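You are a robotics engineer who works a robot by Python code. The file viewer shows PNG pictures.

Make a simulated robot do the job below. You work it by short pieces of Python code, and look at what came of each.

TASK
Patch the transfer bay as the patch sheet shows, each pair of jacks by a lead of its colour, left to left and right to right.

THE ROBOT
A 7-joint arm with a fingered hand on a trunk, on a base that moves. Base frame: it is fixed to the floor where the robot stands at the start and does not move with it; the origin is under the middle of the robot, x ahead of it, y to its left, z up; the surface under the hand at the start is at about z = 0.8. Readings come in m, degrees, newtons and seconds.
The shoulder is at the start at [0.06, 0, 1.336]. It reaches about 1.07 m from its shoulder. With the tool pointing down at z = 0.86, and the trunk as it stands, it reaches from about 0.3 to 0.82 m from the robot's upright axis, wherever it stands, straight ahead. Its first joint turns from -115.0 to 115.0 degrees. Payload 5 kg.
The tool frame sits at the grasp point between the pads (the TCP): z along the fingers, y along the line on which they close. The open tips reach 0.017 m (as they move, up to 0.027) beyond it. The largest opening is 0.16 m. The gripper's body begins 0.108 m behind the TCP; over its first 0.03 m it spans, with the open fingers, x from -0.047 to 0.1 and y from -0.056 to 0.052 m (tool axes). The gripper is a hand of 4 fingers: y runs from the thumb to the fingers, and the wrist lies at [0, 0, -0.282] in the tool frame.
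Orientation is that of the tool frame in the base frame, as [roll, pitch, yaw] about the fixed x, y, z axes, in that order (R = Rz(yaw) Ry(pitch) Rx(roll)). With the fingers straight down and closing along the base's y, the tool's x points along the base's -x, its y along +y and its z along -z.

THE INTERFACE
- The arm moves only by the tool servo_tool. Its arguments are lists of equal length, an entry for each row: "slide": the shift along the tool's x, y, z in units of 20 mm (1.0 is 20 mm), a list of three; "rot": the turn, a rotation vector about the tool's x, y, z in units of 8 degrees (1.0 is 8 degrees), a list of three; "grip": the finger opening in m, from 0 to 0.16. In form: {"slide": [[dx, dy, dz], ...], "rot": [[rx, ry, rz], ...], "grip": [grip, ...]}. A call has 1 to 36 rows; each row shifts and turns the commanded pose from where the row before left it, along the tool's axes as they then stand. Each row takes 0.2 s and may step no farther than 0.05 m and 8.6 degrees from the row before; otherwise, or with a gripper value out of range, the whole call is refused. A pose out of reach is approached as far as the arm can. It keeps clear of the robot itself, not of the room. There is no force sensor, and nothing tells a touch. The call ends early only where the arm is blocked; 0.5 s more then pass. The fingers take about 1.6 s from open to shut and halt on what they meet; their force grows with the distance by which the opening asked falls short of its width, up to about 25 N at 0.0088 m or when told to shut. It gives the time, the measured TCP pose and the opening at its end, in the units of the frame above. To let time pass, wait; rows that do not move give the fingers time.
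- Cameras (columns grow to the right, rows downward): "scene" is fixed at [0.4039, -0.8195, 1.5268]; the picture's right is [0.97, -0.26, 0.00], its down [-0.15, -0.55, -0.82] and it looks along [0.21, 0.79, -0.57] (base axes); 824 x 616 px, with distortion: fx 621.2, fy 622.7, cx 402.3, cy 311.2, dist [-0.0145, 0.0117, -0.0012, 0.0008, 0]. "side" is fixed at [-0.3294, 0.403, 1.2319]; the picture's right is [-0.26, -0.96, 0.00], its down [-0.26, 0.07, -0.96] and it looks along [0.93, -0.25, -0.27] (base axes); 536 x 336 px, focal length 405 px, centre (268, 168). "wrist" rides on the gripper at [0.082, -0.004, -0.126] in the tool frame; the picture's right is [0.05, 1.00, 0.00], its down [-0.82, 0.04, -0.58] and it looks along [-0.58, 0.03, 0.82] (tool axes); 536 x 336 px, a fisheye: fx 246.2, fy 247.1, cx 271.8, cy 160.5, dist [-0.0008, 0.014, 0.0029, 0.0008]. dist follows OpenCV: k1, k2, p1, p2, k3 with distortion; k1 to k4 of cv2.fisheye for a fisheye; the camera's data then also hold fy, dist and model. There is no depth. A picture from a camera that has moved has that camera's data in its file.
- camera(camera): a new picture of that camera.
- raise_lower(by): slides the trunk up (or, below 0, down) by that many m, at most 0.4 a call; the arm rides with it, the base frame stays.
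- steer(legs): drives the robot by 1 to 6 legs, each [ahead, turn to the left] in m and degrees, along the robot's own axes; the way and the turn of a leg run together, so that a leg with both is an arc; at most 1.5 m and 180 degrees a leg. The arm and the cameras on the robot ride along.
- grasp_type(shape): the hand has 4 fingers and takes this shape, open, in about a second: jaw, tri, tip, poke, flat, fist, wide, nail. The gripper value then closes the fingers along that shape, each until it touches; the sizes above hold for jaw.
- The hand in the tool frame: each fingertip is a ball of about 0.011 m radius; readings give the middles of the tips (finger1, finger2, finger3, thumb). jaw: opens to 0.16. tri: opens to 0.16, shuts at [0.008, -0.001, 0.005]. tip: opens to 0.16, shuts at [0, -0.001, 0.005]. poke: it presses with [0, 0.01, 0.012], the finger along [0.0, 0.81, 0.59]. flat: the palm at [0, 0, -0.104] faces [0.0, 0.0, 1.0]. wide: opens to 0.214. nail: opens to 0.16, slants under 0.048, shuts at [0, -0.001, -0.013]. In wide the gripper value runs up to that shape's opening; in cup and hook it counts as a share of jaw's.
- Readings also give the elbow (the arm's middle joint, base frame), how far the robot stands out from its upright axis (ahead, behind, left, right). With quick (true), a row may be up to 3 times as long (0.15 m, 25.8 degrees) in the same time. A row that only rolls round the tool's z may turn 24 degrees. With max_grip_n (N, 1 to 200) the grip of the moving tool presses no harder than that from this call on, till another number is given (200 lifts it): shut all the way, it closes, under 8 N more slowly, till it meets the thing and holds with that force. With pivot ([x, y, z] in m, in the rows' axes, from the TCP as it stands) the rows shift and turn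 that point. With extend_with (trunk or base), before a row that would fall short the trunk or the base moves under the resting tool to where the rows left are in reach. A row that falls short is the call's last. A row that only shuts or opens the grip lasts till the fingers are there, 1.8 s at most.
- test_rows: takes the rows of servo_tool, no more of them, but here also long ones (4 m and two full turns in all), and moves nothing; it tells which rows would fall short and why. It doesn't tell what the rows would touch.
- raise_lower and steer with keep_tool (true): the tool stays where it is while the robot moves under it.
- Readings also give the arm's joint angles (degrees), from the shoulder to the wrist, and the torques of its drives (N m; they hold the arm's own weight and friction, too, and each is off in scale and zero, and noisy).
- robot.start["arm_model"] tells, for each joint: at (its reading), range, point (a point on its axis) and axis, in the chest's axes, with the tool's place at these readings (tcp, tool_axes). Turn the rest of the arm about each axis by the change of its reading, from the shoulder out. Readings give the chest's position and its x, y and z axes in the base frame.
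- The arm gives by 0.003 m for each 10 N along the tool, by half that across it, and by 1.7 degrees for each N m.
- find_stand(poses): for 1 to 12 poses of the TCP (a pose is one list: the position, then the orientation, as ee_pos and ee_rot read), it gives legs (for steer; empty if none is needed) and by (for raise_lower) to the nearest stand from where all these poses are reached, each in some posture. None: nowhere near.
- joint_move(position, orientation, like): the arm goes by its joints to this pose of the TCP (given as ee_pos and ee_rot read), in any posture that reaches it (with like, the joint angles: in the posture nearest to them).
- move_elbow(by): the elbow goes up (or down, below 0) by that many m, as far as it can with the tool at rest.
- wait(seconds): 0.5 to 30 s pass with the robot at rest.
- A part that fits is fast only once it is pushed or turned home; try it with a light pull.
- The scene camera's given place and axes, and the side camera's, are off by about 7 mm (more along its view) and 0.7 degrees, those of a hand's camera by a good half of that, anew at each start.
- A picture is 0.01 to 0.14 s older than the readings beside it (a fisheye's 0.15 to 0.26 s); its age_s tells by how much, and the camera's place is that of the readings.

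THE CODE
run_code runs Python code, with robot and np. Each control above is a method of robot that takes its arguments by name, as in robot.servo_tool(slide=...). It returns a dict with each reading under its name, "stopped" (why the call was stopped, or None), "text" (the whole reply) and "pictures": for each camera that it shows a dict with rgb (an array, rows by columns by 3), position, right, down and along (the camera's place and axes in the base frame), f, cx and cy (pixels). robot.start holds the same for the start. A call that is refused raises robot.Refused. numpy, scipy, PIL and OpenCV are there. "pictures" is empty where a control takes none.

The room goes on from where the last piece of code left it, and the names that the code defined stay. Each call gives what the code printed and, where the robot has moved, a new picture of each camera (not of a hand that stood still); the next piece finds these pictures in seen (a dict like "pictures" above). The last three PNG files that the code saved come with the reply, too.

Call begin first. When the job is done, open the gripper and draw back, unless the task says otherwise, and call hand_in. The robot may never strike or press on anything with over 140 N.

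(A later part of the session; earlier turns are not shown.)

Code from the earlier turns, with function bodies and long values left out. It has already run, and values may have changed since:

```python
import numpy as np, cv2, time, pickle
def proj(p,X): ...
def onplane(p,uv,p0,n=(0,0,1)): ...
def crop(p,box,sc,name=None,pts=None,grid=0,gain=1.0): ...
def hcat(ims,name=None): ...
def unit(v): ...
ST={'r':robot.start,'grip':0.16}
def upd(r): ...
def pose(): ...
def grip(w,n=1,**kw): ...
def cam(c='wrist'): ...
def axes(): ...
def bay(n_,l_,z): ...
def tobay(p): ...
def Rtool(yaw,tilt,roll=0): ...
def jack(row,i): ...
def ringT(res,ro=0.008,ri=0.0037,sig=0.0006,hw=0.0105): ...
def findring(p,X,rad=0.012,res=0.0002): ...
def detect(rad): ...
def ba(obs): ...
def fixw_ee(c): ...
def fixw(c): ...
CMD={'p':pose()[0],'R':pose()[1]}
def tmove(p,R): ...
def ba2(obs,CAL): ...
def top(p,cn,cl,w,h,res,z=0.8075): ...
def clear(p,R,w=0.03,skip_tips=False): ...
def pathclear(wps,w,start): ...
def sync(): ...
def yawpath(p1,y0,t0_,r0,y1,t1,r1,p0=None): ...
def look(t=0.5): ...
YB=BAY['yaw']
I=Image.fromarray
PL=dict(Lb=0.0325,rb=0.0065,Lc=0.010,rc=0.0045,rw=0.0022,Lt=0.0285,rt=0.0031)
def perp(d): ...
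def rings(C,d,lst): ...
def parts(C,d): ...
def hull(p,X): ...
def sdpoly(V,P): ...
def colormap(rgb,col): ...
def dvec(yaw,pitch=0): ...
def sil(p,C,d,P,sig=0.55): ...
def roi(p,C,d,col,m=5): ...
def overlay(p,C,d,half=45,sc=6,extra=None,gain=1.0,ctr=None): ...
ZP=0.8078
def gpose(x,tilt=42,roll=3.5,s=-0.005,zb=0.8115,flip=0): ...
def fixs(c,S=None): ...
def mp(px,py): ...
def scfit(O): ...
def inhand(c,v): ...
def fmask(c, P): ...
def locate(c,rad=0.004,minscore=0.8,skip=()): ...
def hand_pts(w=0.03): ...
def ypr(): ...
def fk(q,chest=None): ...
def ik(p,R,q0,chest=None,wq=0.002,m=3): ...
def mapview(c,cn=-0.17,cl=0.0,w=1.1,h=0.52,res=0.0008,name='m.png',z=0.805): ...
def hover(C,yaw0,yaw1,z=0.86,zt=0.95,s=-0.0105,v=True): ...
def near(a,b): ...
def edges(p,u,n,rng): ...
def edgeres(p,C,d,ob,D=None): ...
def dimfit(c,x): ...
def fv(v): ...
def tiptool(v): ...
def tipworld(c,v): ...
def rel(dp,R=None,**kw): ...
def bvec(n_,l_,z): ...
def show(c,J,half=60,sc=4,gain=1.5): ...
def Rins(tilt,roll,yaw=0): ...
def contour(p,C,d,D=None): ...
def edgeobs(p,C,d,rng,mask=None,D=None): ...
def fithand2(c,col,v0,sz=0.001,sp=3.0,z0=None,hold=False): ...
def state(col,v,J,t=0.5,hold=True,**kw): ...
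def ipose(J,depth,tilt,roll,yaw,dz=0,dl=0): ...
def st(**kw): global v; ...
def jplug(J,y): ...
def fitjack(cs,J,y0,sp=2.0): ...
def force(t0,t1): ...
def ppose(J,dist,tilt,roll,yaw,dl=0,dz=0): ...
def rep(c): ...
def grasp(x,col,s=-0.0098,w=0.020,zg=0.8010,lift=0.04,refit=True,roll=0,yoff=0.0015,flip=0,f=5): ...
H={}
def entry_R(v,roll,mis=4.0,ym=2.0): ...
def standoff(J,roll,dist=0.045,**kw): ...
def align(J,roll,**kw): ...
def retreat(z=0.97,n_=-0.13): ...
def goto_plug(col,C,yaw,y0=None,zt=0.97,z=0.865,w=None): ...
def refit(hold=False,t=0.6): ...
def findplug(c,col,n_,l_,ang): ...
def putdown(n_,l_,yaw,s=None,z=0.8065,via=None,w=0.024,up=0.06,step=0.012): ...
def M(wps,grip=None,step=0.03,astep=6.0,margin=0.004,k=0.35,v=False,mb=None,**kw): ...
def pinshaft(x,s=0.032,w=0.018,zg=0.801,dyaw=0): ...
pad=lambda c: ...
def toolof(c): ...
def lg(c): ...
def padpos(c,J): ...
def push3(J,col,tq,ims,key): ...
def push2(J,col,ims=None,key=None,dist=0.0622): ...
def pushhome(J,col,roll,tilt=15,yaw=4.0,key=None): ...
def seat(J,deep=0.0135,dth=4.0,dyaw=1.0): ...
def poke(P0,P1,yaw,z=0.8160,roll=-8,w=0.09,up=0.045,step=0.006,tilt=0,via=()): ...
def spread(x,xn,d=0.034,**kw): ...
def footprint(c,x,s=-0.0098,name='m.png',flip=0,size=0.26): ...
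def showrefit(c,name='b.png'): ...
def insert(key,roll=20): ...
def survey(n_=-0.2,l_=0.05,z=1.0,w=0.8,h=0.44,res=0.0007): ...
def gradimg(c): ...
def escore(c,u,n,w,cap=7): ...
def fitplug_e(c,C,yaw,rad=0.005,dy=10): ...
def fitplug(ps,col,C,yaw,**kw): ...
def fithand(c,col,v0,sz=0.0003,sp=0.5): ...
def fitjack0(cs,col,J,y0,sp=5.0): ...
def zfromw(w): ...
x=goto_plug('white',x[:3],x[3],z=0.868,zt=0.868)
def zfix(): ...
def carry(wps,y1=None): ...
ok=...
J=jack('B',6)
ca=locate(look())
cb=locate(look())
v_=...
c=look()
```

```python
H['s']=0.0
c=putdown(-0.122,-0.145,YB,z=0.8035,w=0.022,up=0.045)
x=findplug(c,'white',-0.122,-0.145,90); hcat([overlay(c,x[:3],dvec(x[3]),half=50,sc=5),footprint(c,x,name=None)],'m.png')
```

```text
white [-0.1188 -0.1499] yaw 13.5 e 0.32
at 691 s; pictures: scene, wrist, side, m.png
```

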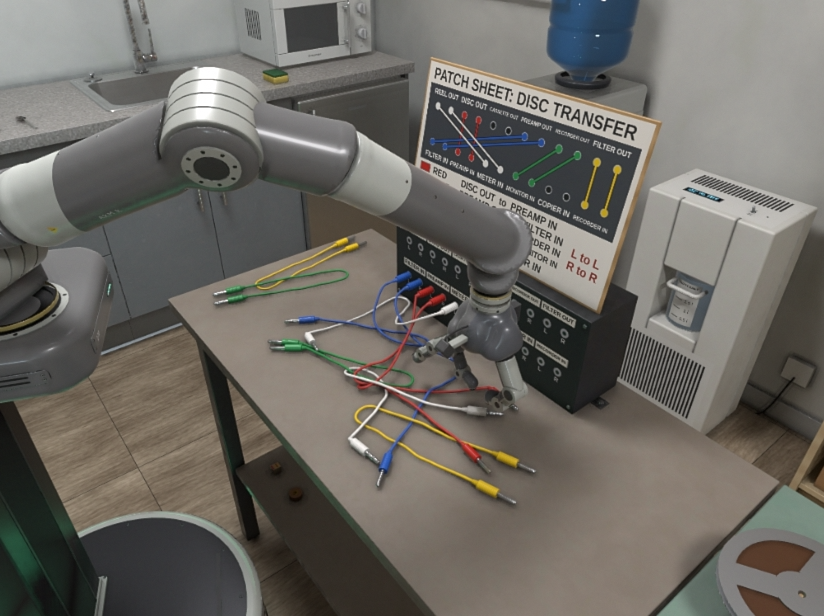

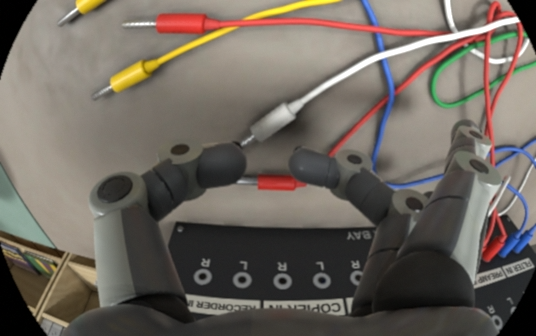

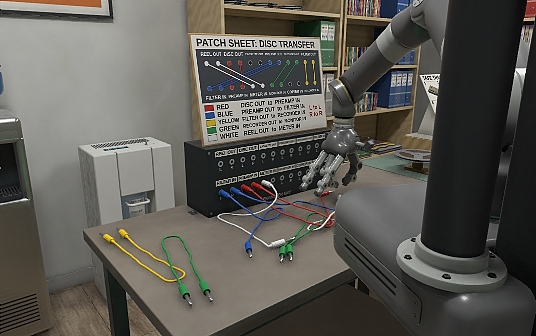

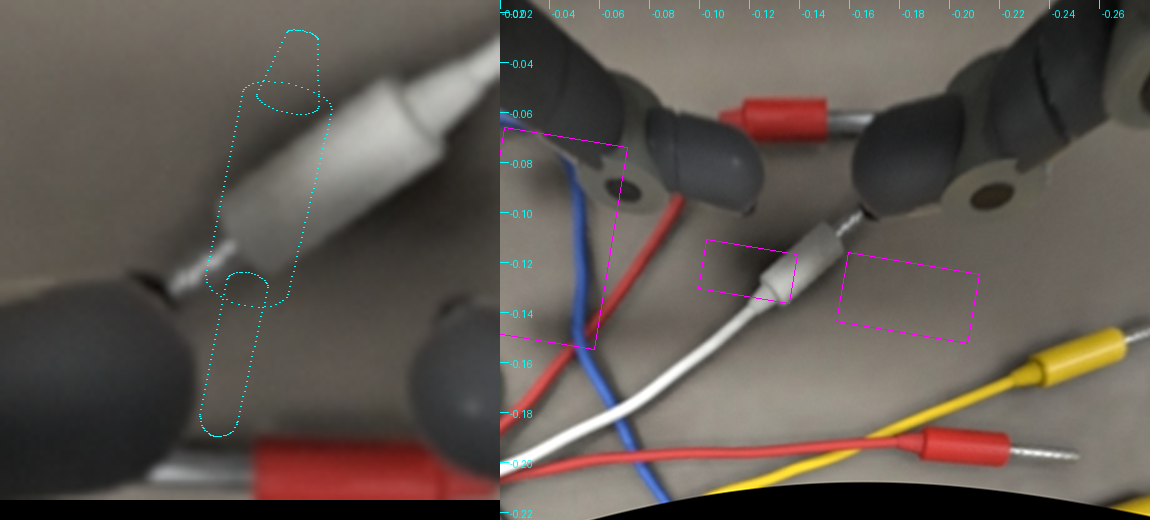

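```python
def grasp(x,col,s=-0.0103,w=0.020,zg=0.8010,lift=0.04,refit=True,roll=0,yoff=0.0015,dyaw=0,f=5):
    def gp(x):
        R=Rtool(x[3]+dyaw,0,roll); p=x[:3]+dvec(x[3])*s+yoff*R[:,1]; return p,R
    p,R=gp(x); p[2]=0.826
    if abs(ST['grip']-w)>1e-4:
        q=p.copy(); q[2]=max(CMD['p'][2],0.85); M([(q,R)],margin=-0.01); grip(w,max_grip_n=200); grip(w,2)
    M([(p,R)],grip=w,step=0.012,margin=-0.01,k=0.5,max_grip_n=200); c0=look(0.6)
    if refit:
        x2,e=fitplug([c0],col,x[:3],x[3]); print('refit',np.round((x2-x)[:2]*1000,1),round(x2[3]-x[3],1),round(e,2))
        if e<0.3 and np.linalg.norm((x2-x)[:2])<0.006 and abs(x2[3]-x[3])<6: x=x2
    CMD['p']=CMD['p']+0.5*(c0['tp2']-CMD['p'])
    p,R=gp(x); p[2]=0.814; M([(p,R)],step=0.008,margin=-0.01,k=0.3)
    p=p.copy(); p[2]=zg; r=M([(p,R)],step=0.004,margin=-0.02,k=0); zd=pose()[0][2]
    r=grip(0.0,max_grip_n=f); c1=look(0.6); zs=c1['tp2'][2]
    r=M([(p+[0,0,lift],R)],step=0.006,margin=-0.03,k=0.3,mb=-0.002); c2=look(); H['yaw']=x[3]+dyaw
    z0=float(np.clip(0.5*(-(ZP-(2*zs+zd)/3)-0.0007)+0.5*(zfromw(c2['w'])-0.0005),-0.008,-0.003)); print('z down %.4f shut %.4f  w %.4f %.4f z0 %.1f'%(zd,zs,c1['w'],c2['w'],z0*1000),'q',r['joint angles'])
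    ok=c2['w']>0.002; v=np.array([s,-0.001,z0,0,0]); ob=None
    if ok:
        v,ob,e=fithand2(c2,col,v,sz=0.0007,sp=3,z0=z0); print('in hand',fv(v),'tip',np.round(tiptool(v)[0]*1000,1),round(e,2))
    else: print('NOT HELD')
    hcat([crop(c0,(205,95,325,225),2.6),crop(c1,(205,95,325,225),2.6),overlay(c2,*inhand(c2,v),half=55,sc=3,ctr=(265,178),extra=None if ob is None else ob[0][ob[2]>0.3])],'a.png')
    H.update(v=v,z0=z0,col=col,x=x,c=c2,ok=ok); return ok
x=findplug(c,'white',-0.121,-0.141,40)
print(clear(x[:3]-0.0103*dvec(x[3]),Rtool(x[3]+7,0),0.02))
M([(CMD['p']+bvec(-0.01,0,0.01),None)]); 
ok=grasp(x,'white',dyaw=7,w=0.022)
```

```text
white [-0.1219 -0.141 ] yaw -25.4 e 0.02
[0.0078 0.0134 0.0953]
refit [ 1.2 -1.1] 0.7 0.05
z down 0.8013 shut 0.8040  w 0.0069 0.0059 z0 -5.1 q [25.5, 57.2, 25.6, 76.3, -43.6, 61.1, -82.7]
in hand [-9.3  -0.81 -5.36 -0.81 -0.44] tip [-54.5  -1.5  -5. ] 0.75
at 701 s; pictures: scene, wrist, side, a.png
```

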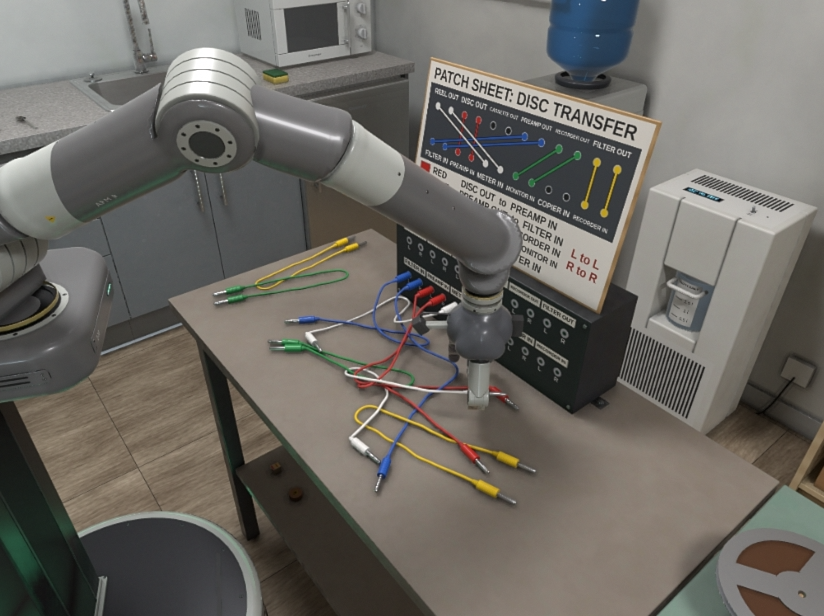

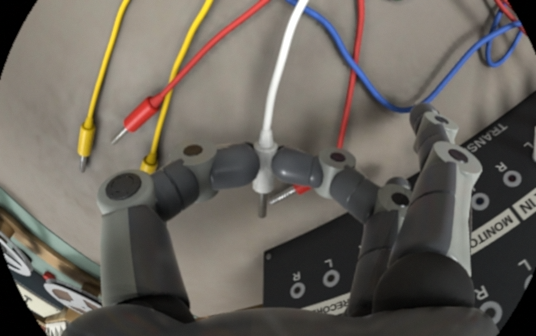

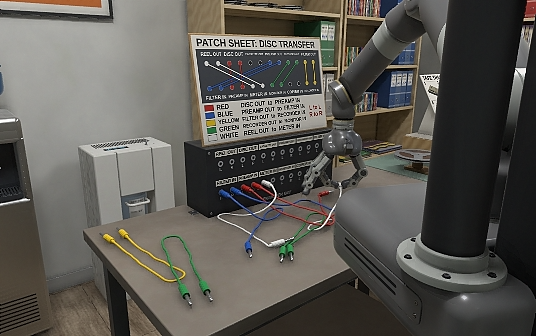

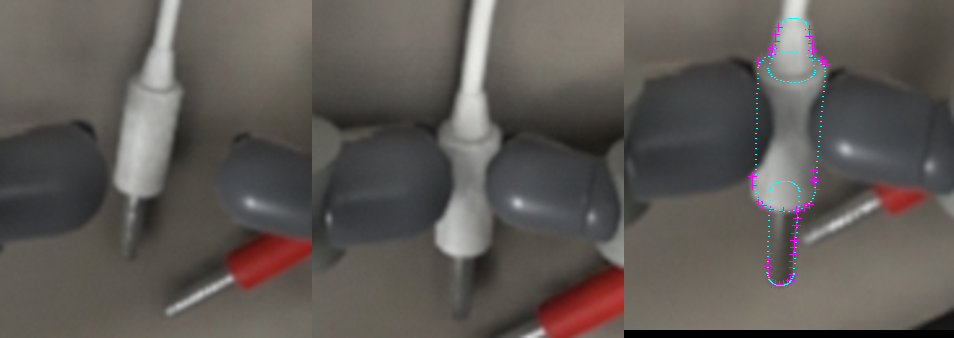

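```python
def slipdepth(c,J,v):
    """plug on the line from the pinch to the jack's mouth: find how far it has slid"""
    P=c['tp2']+c['tR2']@np.array([0,v[1],H['z0']]); d=unit(J-P); L0=-v[0]; best=(-1,); a=c['tR2'][:,1]
    for dl in np.arange(-0.002,0.012,0.00025):
        for dy in (-0.0005,0,0.0005):
            C=P+a*dy+d*(L0-dl); u,n,K=contour(c,C,d); s=escore(c,u[None],n,np.array([0.5,0,0,2,2,0.7])[K]*(~fmask(c,u)),cap=20)[0]
            if s>best[0]: best=(s,dl,C)
    s,dl,C=best; dep=(C-J)@d+PL['Lb']/2+PL['Lt']; return dl,dep,C,d
def insert(key,roll=20,mis=3.5,ym=2.0,deep=0.0135):
    J=jack(*key); n,l=axes(); p,R=standoff(J,roll,mis=mis,ym=ym); a=entry_R(H['v'],roll,mis=mis,ym=ym); H['ang']=a; H['J']=J
    M([(p+[0,0,0.02],R),(p,R)],step=0.01,astep=4,v=True); M([(J+bvec(-0.014,0,0)-R@tiptool(H['v'])[0],R)],step=0.006,k=0.4)
    log=[]; v=H['v']; Vs=[]; tq=ST['r']['joint torques']
    def meas(v):
        c=locate(look()); T,d=tipworld(c,v); c['v']=v; c['E']=tobay(T)-tobay(J); return c
    for tgt in (-0.009,-0.0045,-0.0005,0.003,0.0062):
        c=meas(v)
        if tgt<0:
            w_,ob,e=fithand2(c,H['col'],H['v'],hold=True); Vs.append(w_); v=np.median(Vs,0); c['v']=v; c['E']=tobay(tipworld(c,v)[0])-tobay(J); tq=ST['r']['joint torques']; cal=c
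        E=c['E']; log.append(np.round(E*1000,1).tolist())
        if tgt>0 and np.abs(E[1:]).max()>0.0009:
            rel(bvec(0.0005,-E[1]*0.8,-E[2]*0.8),step=0.002); c=meas(v); E=c['E']; log.append(np.round(E*1000,1).tolist())
        rel(bvec(tgt-E[0],-E[1]*0.7,-E[2]*0.7),step=0.002)
    c=meas(v); F=force(tq,ST['r']['joint torques']); dl,dep,C,d=slipdepth(c,J,v); print('tip',log,np.round(c['E']*1000,1),'v',fv(v),'rings',c['nring']); print('entered: F',F,'slip %.1f depth %.1f'%(dl*1000,dep*1000))
    ims=[show(cal,J,sc=3),overlay(c,C,d,half=60,sc=3,ctr=(265,190),gain=1.5)]; ok=False; H['v']=v; H['tq']=tq
    if F[0]<2.5 and dl<0.002 and dep>0.0038:
        pin=np.array([0,v[1],H['z0']]); done=0.0062
        for dth,dy,fr,tgt in ((1.5,0.3,0.4,0.0095),(4.5,1.0,0.7,deep)):
            P=CMD['p']+CMD['R']@pin; Pm=c['tp2']+c['tR2']@pin; off=(Pm-J)-n*((Pm-J)@n); R=Rins(a[0]+dth,a[1],a[2]+dy)
            p=P+n*(tgt-done)-fr*off-R@pin; done=tgt
            M([(p,R)],step=0.001,astep=0.7,k=0,margin=-0.001,mb=-0.0015); c=meas(v); F=force(tq,ST['r']['joint torques']); dl,dep,C,d=slipdepth(c,J,v)
            print('seat: F',F,'slip %.1f depth %.1f'%(dl*1000,dep*1000),'off',np.round(off*1000,1),'clear %.1f'%(clear(p,R,0.005)[1:].min()*1000))
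            ims.append(overlay(c,C,d,half=60,sc=3,ctr=(265,190),gain=1.5))
            if dl>0.002 and dep<0.0065: break
        ok=dep>0.007
    hcat(ims,'b.png'); print('SEATED' if ok else 'NOT SEATED'); return ok
ok=carry([(-0.14,-0.11,0.90,-10),(-0.14,-0.02,0.92,YB)])
if ok: ok=insert(('B',6))
```

```text
bay [-0.1407 -0.0209  0.9208] err [-0.3 -1.1  0.8] ang 0.26 w 0.0052 q [26.9, 44.7, 36.7, 92.2, -48.6, 62.8, -108.9]
refit [-9.69 -1.31 -5.18  0.61 -0.34] tip [-54.9  -0.8  -4.9] e 1.01 w 0.0052
tip moved 0.7 mm
bay [-0.0989  0.0219  0.8598] err [-0.4  1.8 -0.8] ang 0.13 w 0.0052 q [32.2, 60.6, 43.7, 82.0, -39.0, 63.9, -122.5]
tip [[-14.0, 1.1, 0.1], [-9.8, -0.2, 0.5], [-5.1, -0.4, 0.1], [-1.0, 0.4, -0.1], [4.0, -0.4, -0.5]] [ 7.  -0.1 -0.7] v [-9.53 -0.86 -5.27 -0.01 -0.4 ] rings 4
entered: F [ 0.1 -0.6 -0.4] slip 0.7 depth 6.2
seat: F [2.6 0.3 1. ] slip 1.0 depth 8.6 off [ 0.3 -0.6 -4.8] clear 6.3
seat: F [ 4.3  0.9 -0.1] slip 1.7 depth 10.5 off [ 0.1 -0.2 -3.1] clear 3.1
SEATED
at 720 s; pictures: scene, wrist, side, d.png, b.png
```

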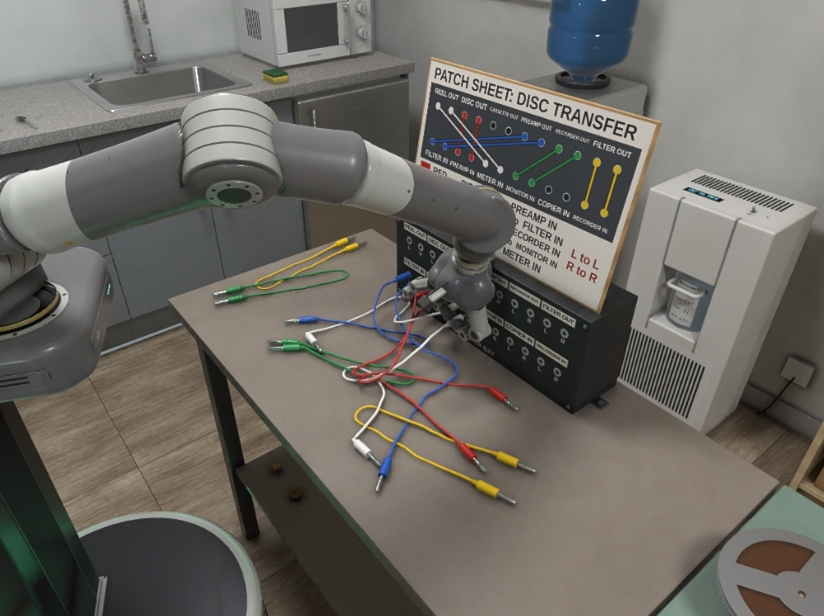

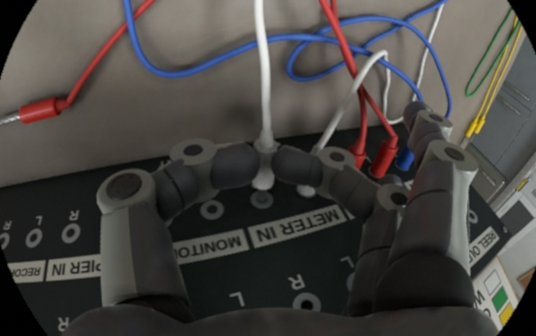

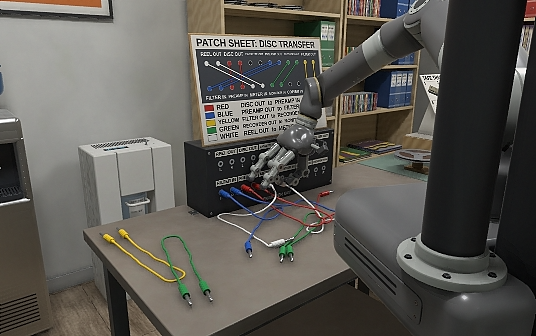

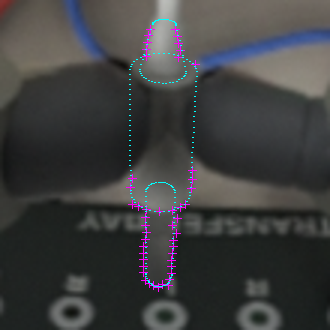

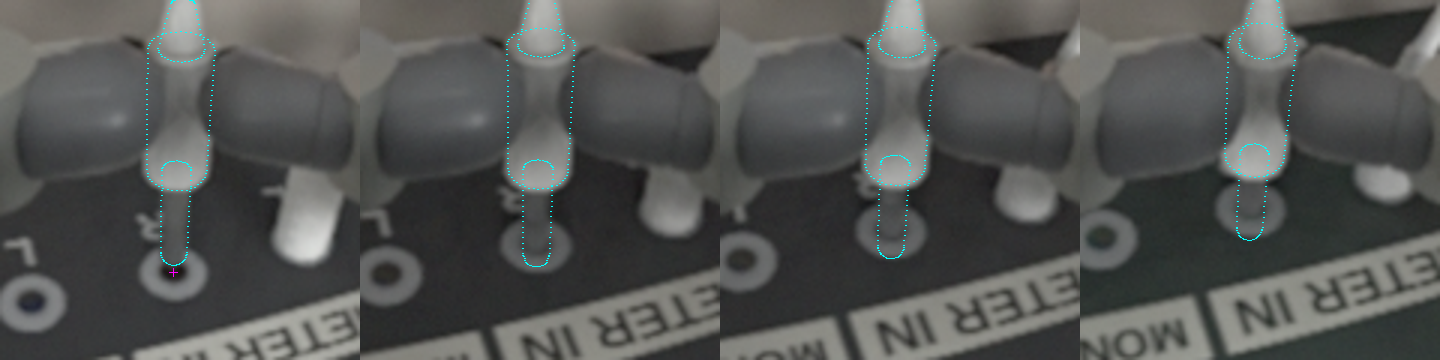

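```python
ok=pushhome(jack('B',6),'white',20,key=('B',6)); print(ok)
if ok: retreat(); c=survey(-0.22,0.05,res=0.0006)
```

```text
released: depth 10.0 yaw 1.0 e 0.00
start: pad [-54.8   0.8  -0.1] F [2.  0.1 1.3] w 0.0013
push (pad,F,w) [(-49.9, 10.8, 0.0017), (-39.7, 10.9, 0.0017), (-39.3, 17.1, 0.0017), (-39.1, 20.4, 0.0024)] lat [-0.8 -1.4]
final depth 28.0 e 0.00
True
at 749 s; pictures: scene, wrist, side, c.png, m.png
```

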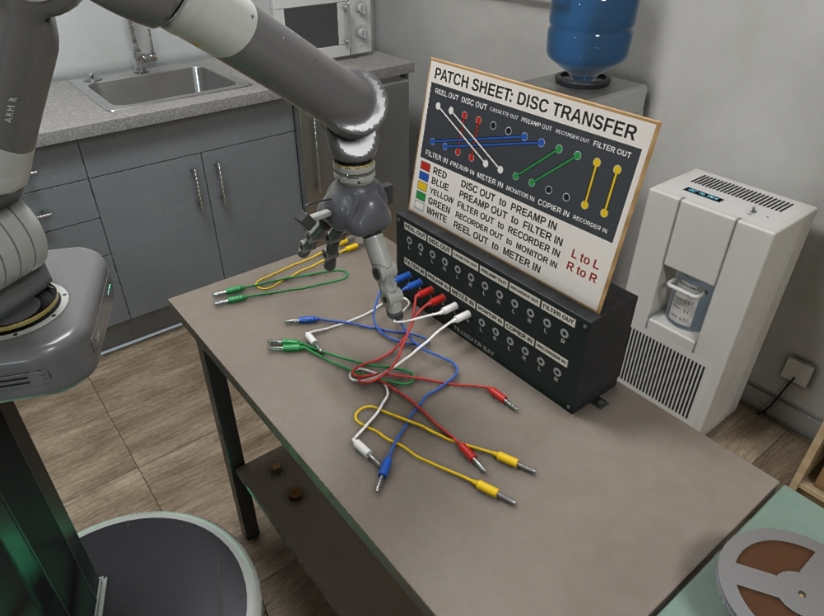

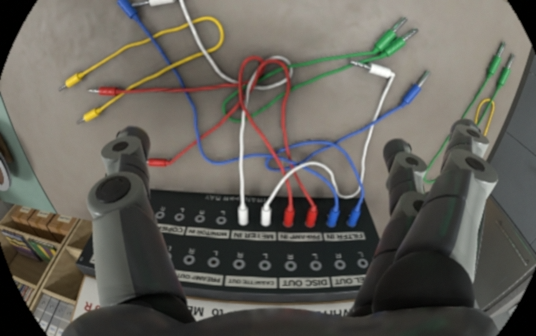

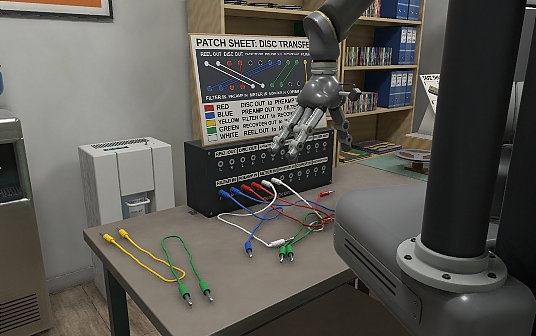

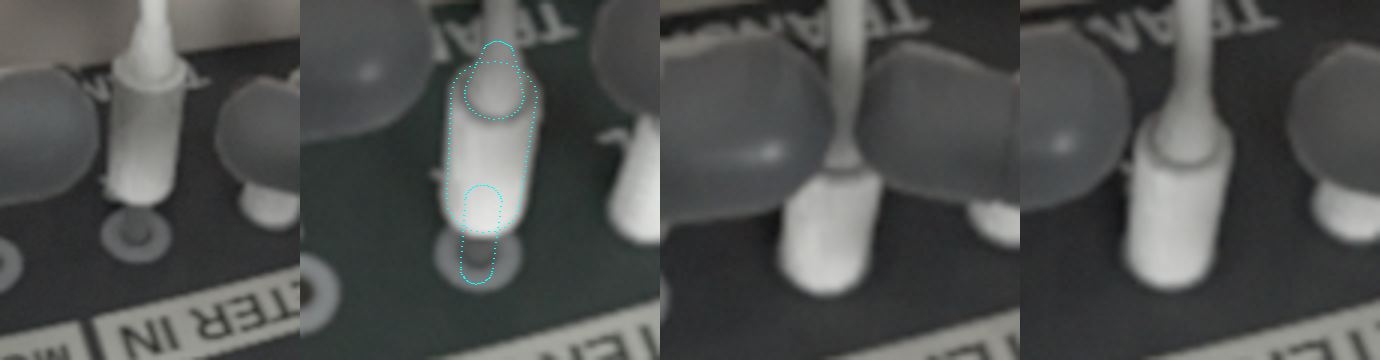

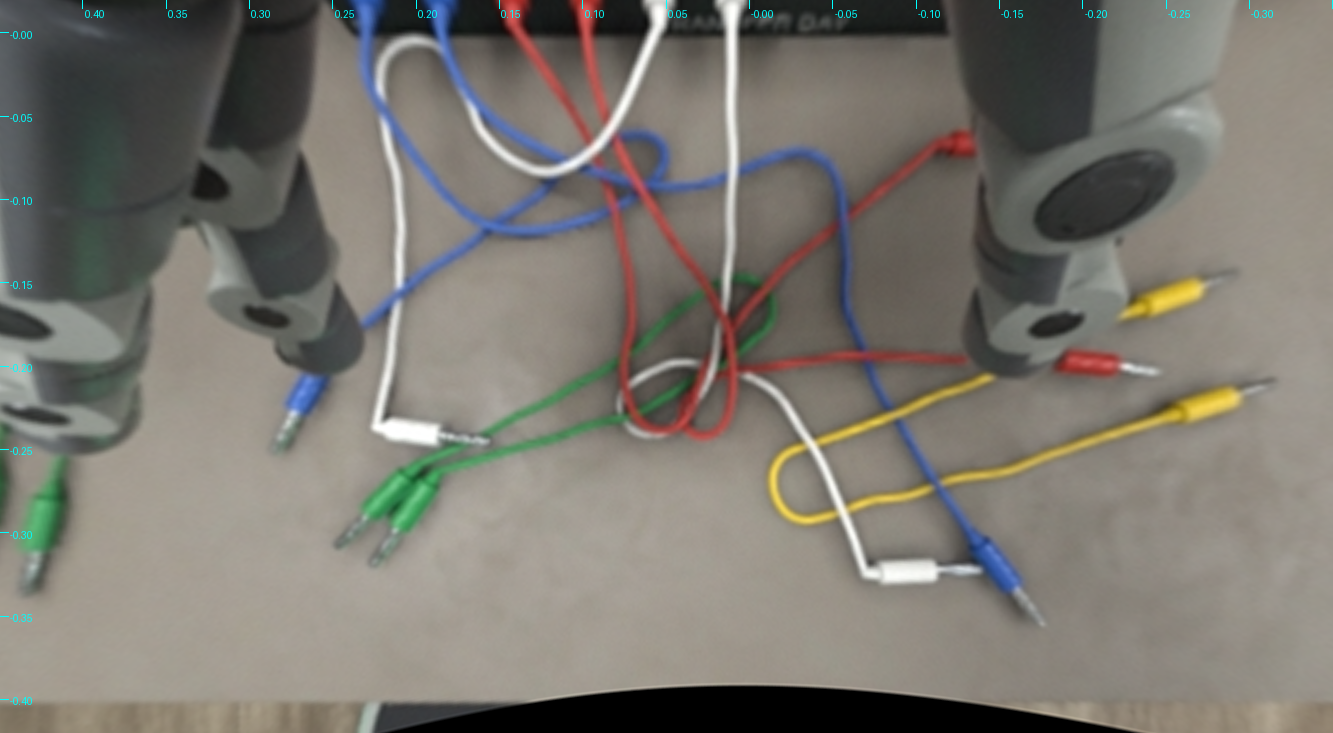

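```python
xa=findplug(c,'green',-0.277,0.216,225); xb=findplug(c,'green',-0.283,0.198,238)
xa=goto_plug('green',xa[:3],xa[3]-360,w=0.09,z=0.875); xb,e=fitplug([H['c']],'green',xb[:3],xb[3]-360); print(tobay(xb[:3]),xb[3],e)
ta=xa[:3]+dvec(xa[3])*0.038; tb=xb[:3]+dvec(xb[3])*0.038; print(tobay(ta),tobay(tb))
hcat([overlay(H['c'],xa[:3],dvec(xa[3]),half=50,sc=5),footprint(H['c'],xa,name=None)],'m.png')
```

```text
green [-0.2769  0.2098] yaw 144.5 e 0.56
green [-0.2804  0.2007] yaw 165.0 e 0.55
bay [-0.2747  0.2028  0.8742] err [-3.8  0.6 -0.8] ang 0.48 w 0.0894 q [-14.2, 25.0, 6.1, 128.2, -13.9, 31.7, 142.1]
green at [-0.2786  0.2106  0.8078] yaw -221.7 e 0.51
[-0.2838  0.2003  0.8078] -192.34036293985284 0.32688372911471153
[-0.2948  0.245   0.8078] [-0.3148  0.2223  0.8078]
at 762 s; pictures: scene, wrist, side, m.png
```

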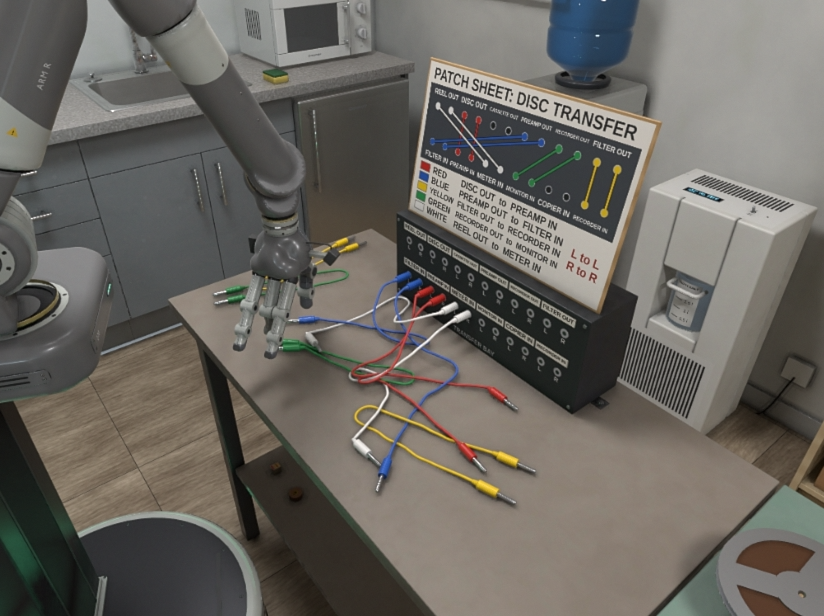

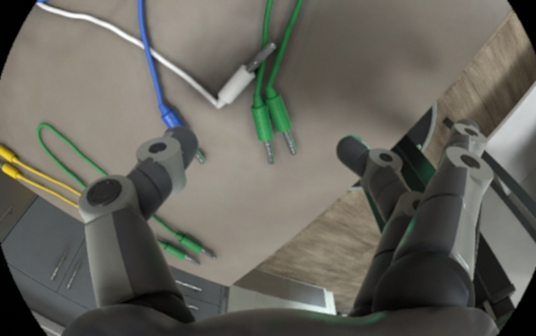

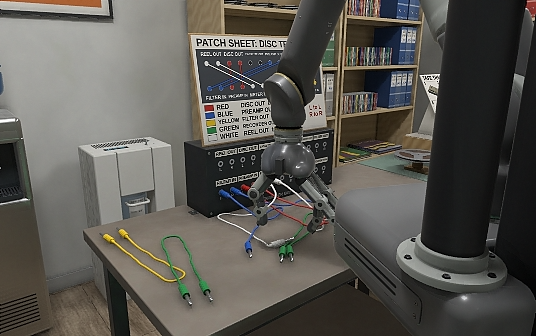

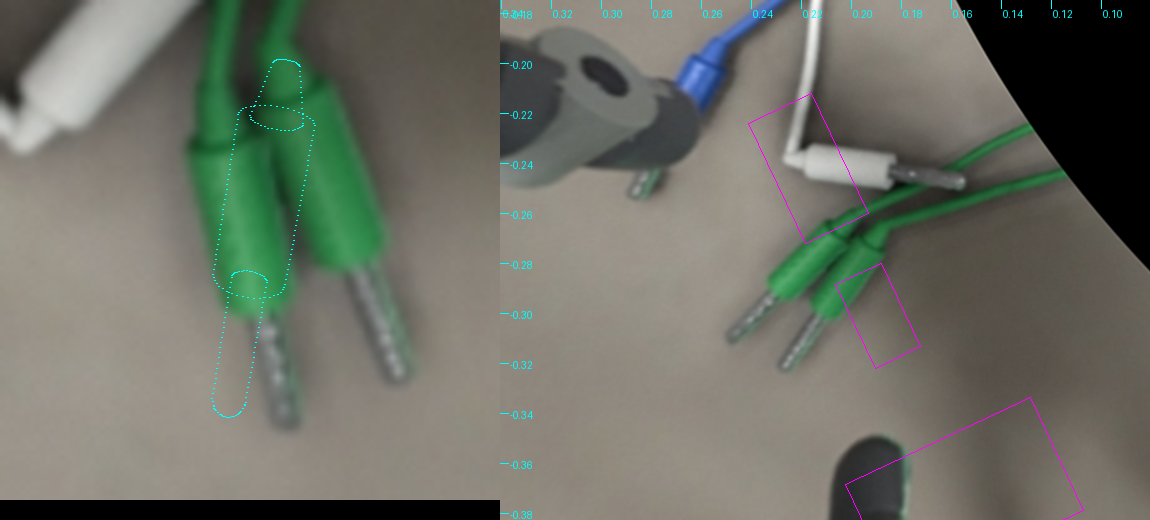

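```python
def fitplug(ps,col,C,yaw,rad=0.005,dy=10,**kw): return fitplug_e(ps[0],C,yaw,rad,dy)
c=H['c']; xa=findplug(c,'green',-0.279,0.218,226); xb=findplug(c,'green',-0.285,0.201,237)
xm=(xa+xb)/2; xm[3]-=360
pinshaft(xm,s=0.003,w=0.042,zg=0.802)
```

```text
green [-0.2776  0.2157] yaw 158.0 e 0.10
green [-0.2844  0.2003] yaw 167.6 e 0.13
z 0.8016 0.8045523171463238 w 0.0173 0.0173 [[0.0, 0.0168, -0.0108], [0.0003, -0.0248, -0.0133]]
at 777 s; pictures: scene, wrist, side, a.png
```

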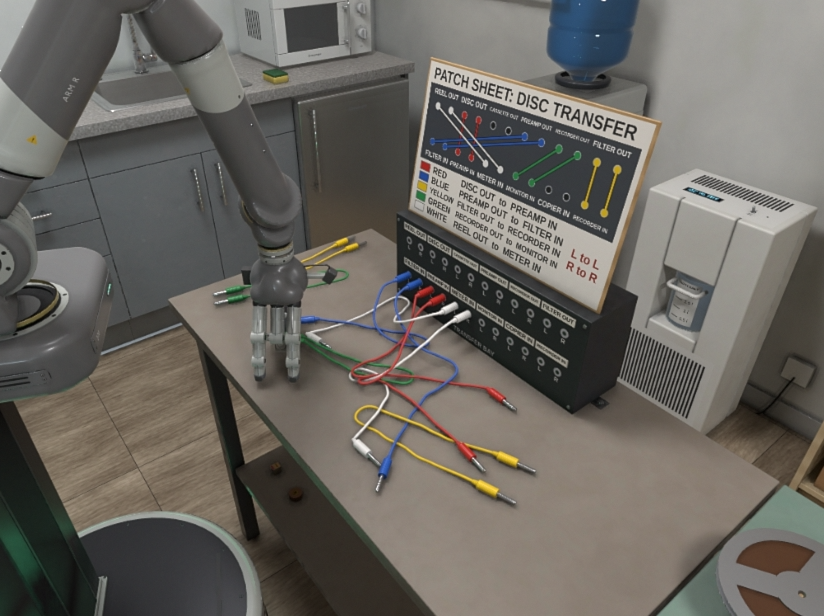

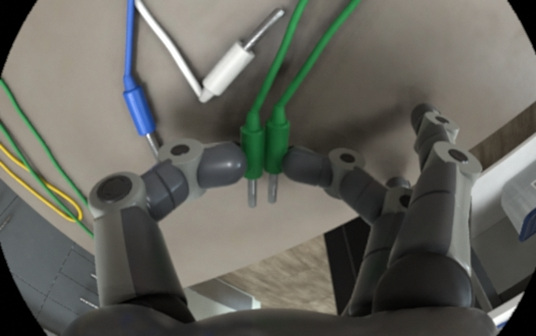

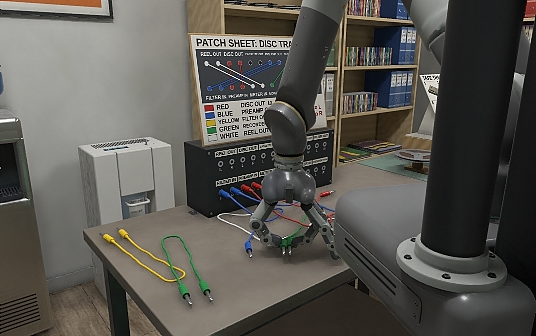

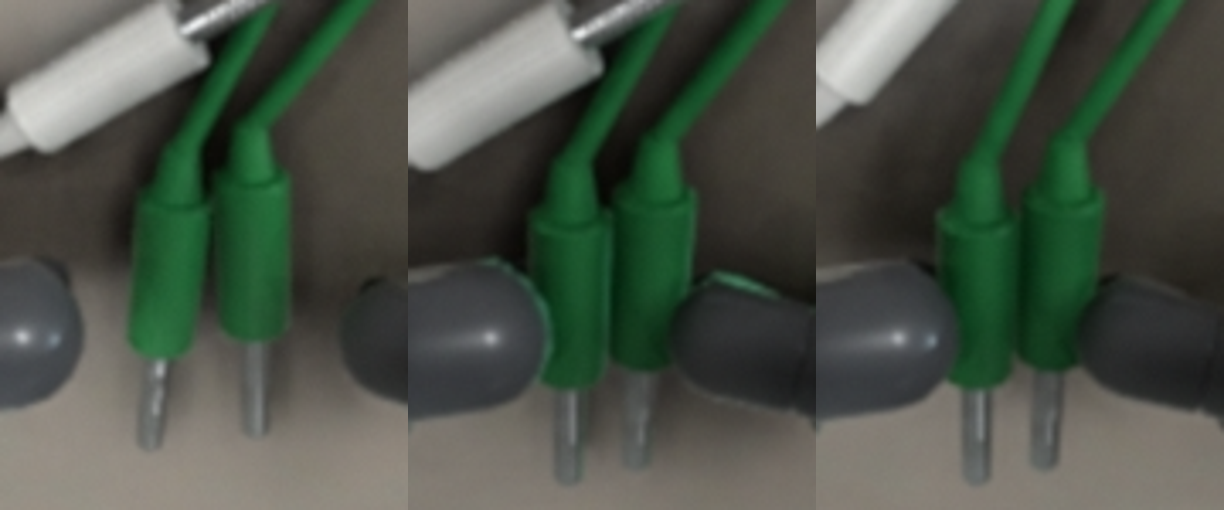

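```python
M([(bay(-0.305,0.27,0.818),None)],step=0.005,margin=-0.02); s1=cam('scene')
M([(bay(-0.332,0.345,0.818),Rtool(-205,0))],step=0.005,margin=-0.02,v=True); H['yaw']=-205; s2=cam('scene'); print(ST['r']['grip_width'])
hcat([crop(s,(200,260,540,520),2) for s in (s1,s2)],'a.png')
```

```text
bay [-0.3307  0.3452  0.817 ] err [ 1.1  0.7 -1. ] ang 0.10 w 0.0164 q [-41.2, 30.2, 0.5, 134.0, -5.6, 18.2, 153.1]
0.0164
at 786 s; pictures: scene, wrist, side, a.png
```

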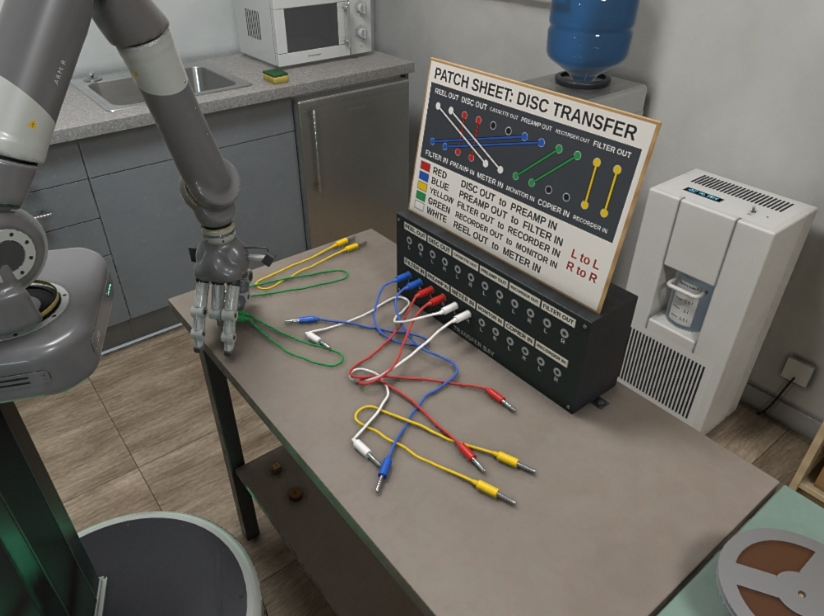

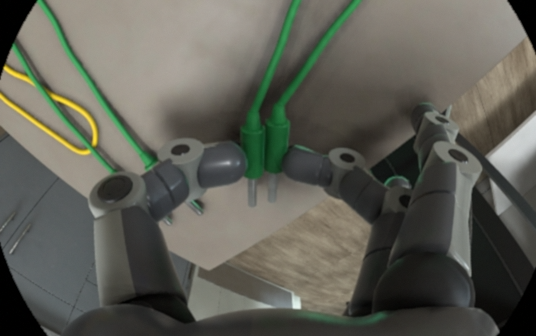

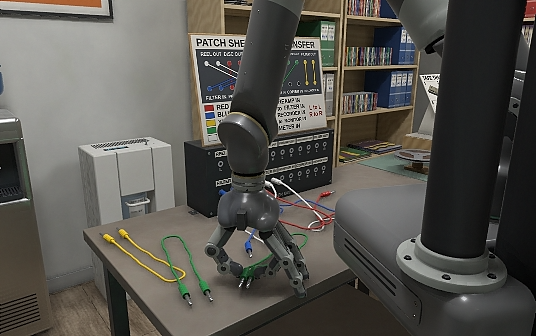

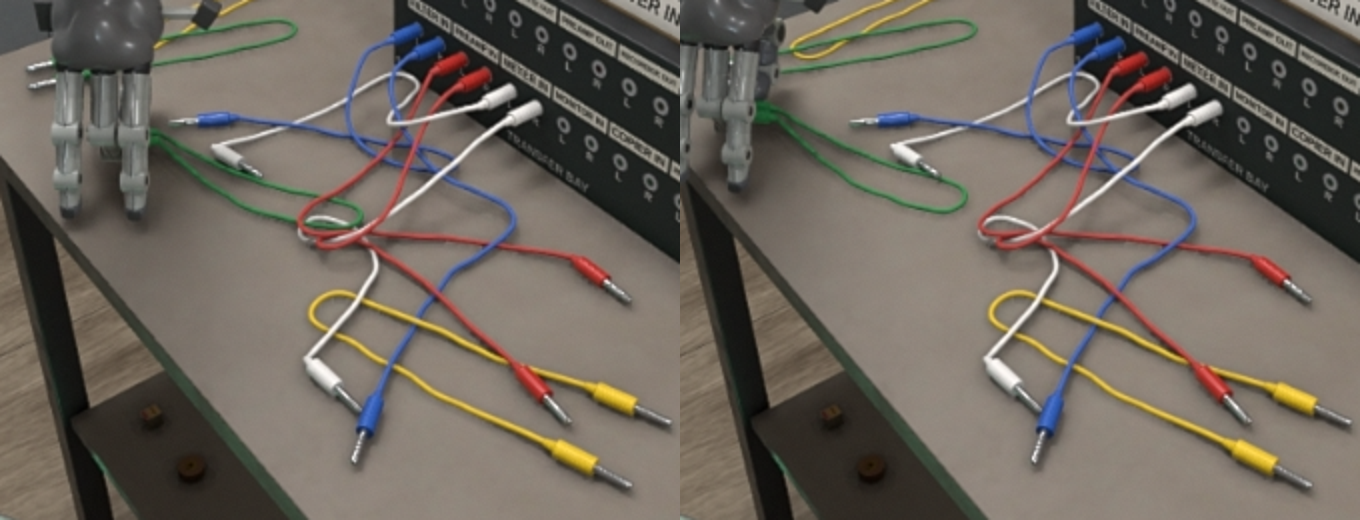

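```python
c=cam('scene'); 
from PIL import Image
Image.fromarray(c['rgb']).save('s.png')
r=mapview(fixs(c))
print(type(r))
cw=cam('wrist'); Image.fromarray(cw['rgb']).save('w.png')
```

```text
<class 'PIL.Image.Image'>
at 790 s; pictures: s.png, m.png, w.png
```

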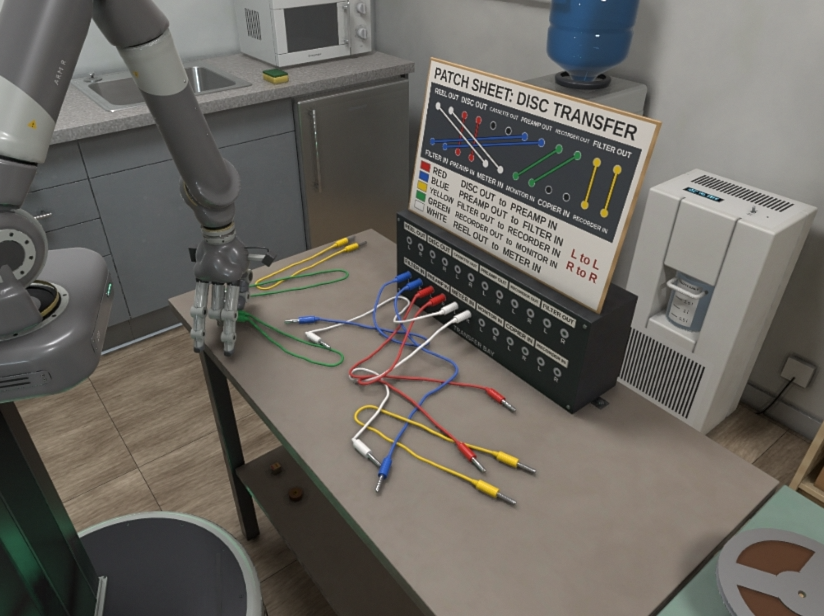

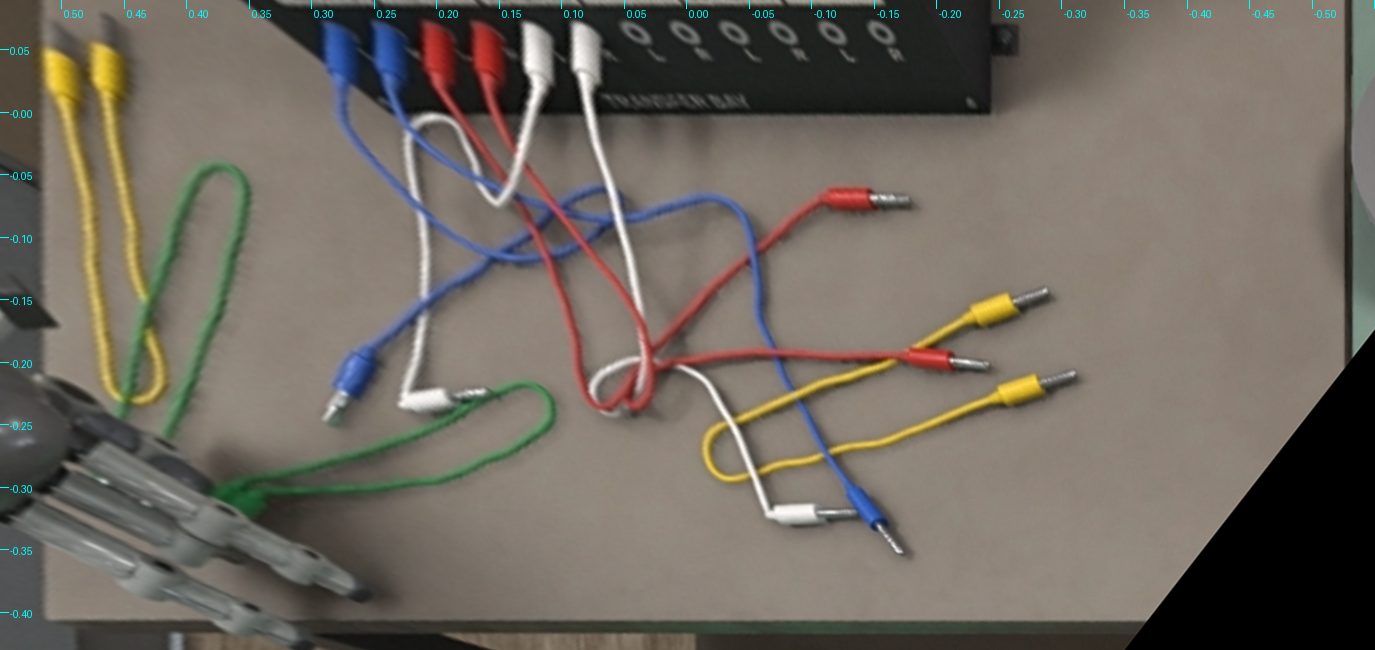

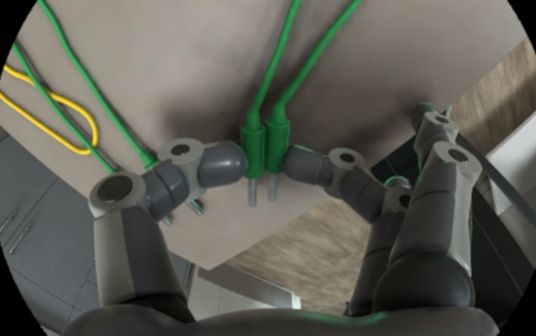

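```python
H['s']=0.0
c=putdown(-0.318,0.345,-205,z=0.804,w=0.042)
I(c['rgb']).resize((1072,672)).save('w.png')
```

```text
at 797 s; pictures: scene, wrist, side, w.png
```

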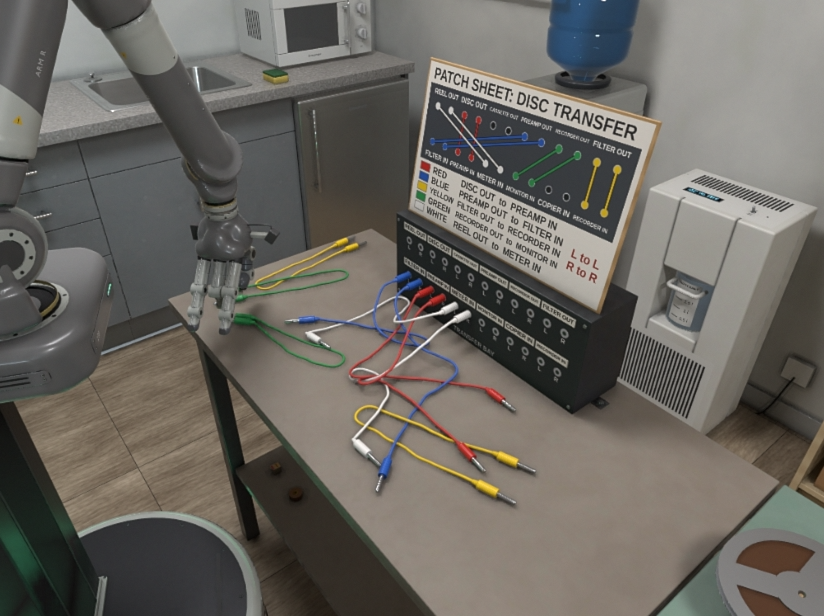

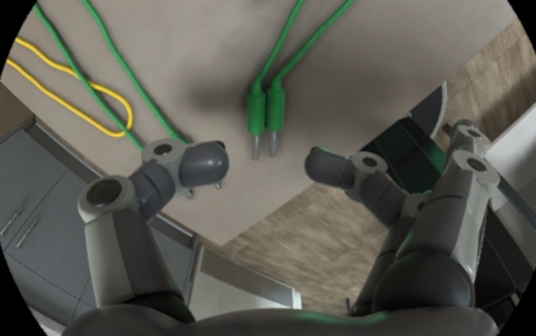

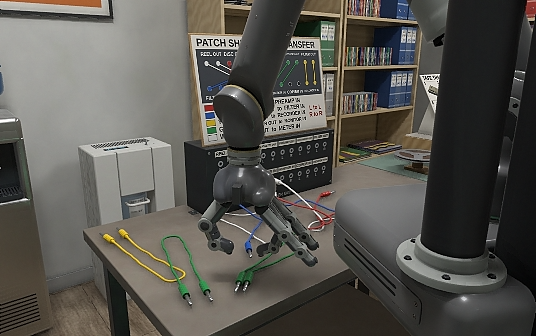

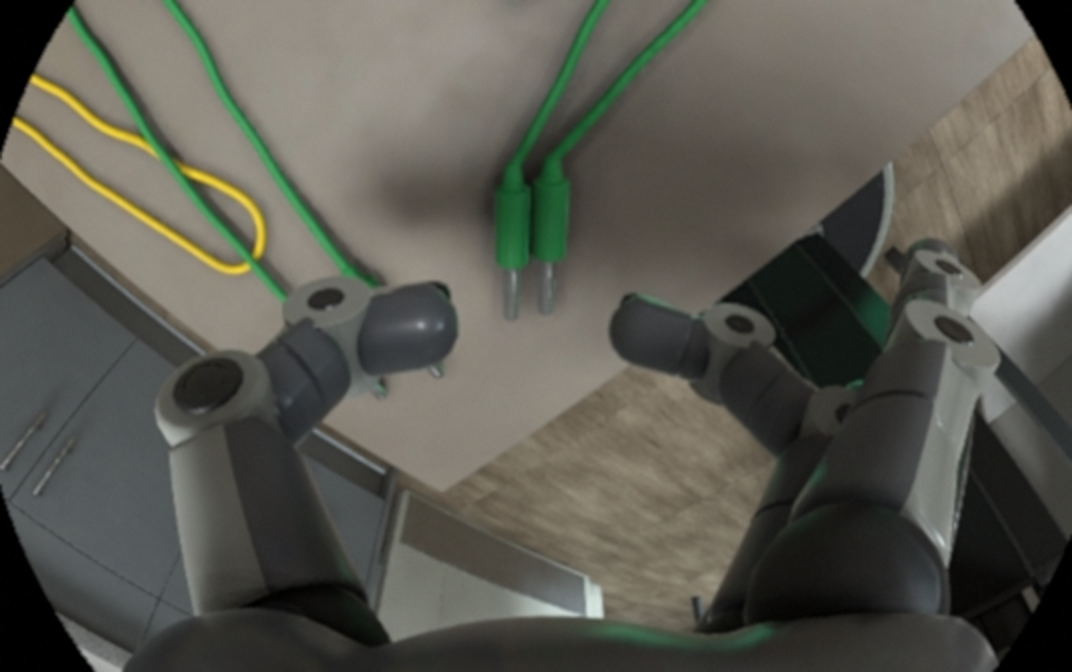

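```python
R=Rtool(-205,0); P=bay(-0.318,0.345,ZP)
im=mapview(c,-0.30,0.33,0.28,0.22,0.0003)
print(np.round(tobay(onplane(c,(256,111),[0,0,ZP])),4),np.round(tobay(onplane(c,(275,109),[0,0,ZP])),4))
```

```text
[[-0.3096  0.3486  0.8078]] [[-0.3191  0.3368  0.8078]]
at 797 s; pictures: m.png
```

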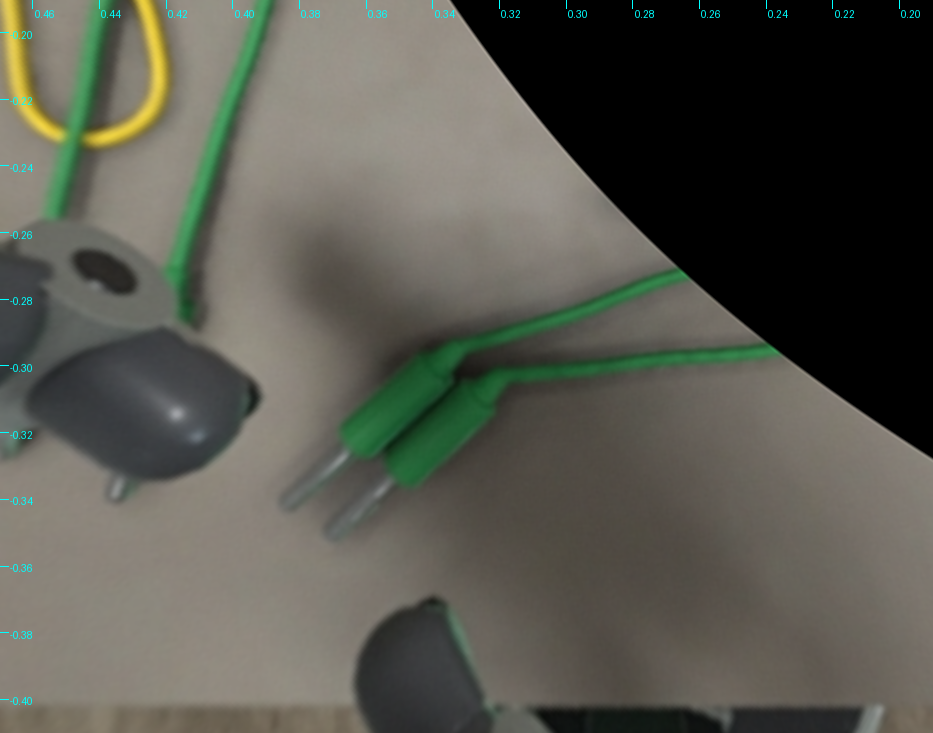

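```python
xa=findplug(c,'green',-0.311,0.350,227); xb=findplug(c,'green',-0.320,0.338,227)
mid=(xa[:3]+xb[:3])/2; dd=unit(xb[:3]-xa[:3]); dax=dvec((xa[3]+xb[3])/2); dd=unit(dd-dax*(dd@dax)); print(np.linalg.norm(xa[:3]-xb[:3]))
yaw=-200; w=0.09; grip(w,max_grip_n=200); upd(robot.wait(seconds=0.5))
f=np.array([0,w/2+0.0105,0.006]); R=Rtool(yaw,0,-8)
def TT(P,zz): P=np.array(P,float).copy(); P[2]=zz; return P-R@f
M([(TT(mid,0.85),R)],margin=-0.005,k=0.5); H['yaw']=yaw
M([(TT(mid,0.829),R)],step=0.008,margin=-0.015,k=0.3); c1=look()
print(c1['tips'][1], tobay(c1['tp2']+c1['tR2']@c1['tips'][1]), tobay(mid))
crop(c1,(200,90,400,240),5,'a.png')
```

```text
green [-0.3107  0.35  ] yaw 155.0 e 0.10
green [-0.3192  0.3366] yaw 156.8 e 0.15
0.0158295171725204
[0.     0.0546 0.0054] [-0.313   0.3434  0.8303] [-0.315   0.3433  0.8078]
at 801 s; pictures: scene, wrist, side, a.png
```

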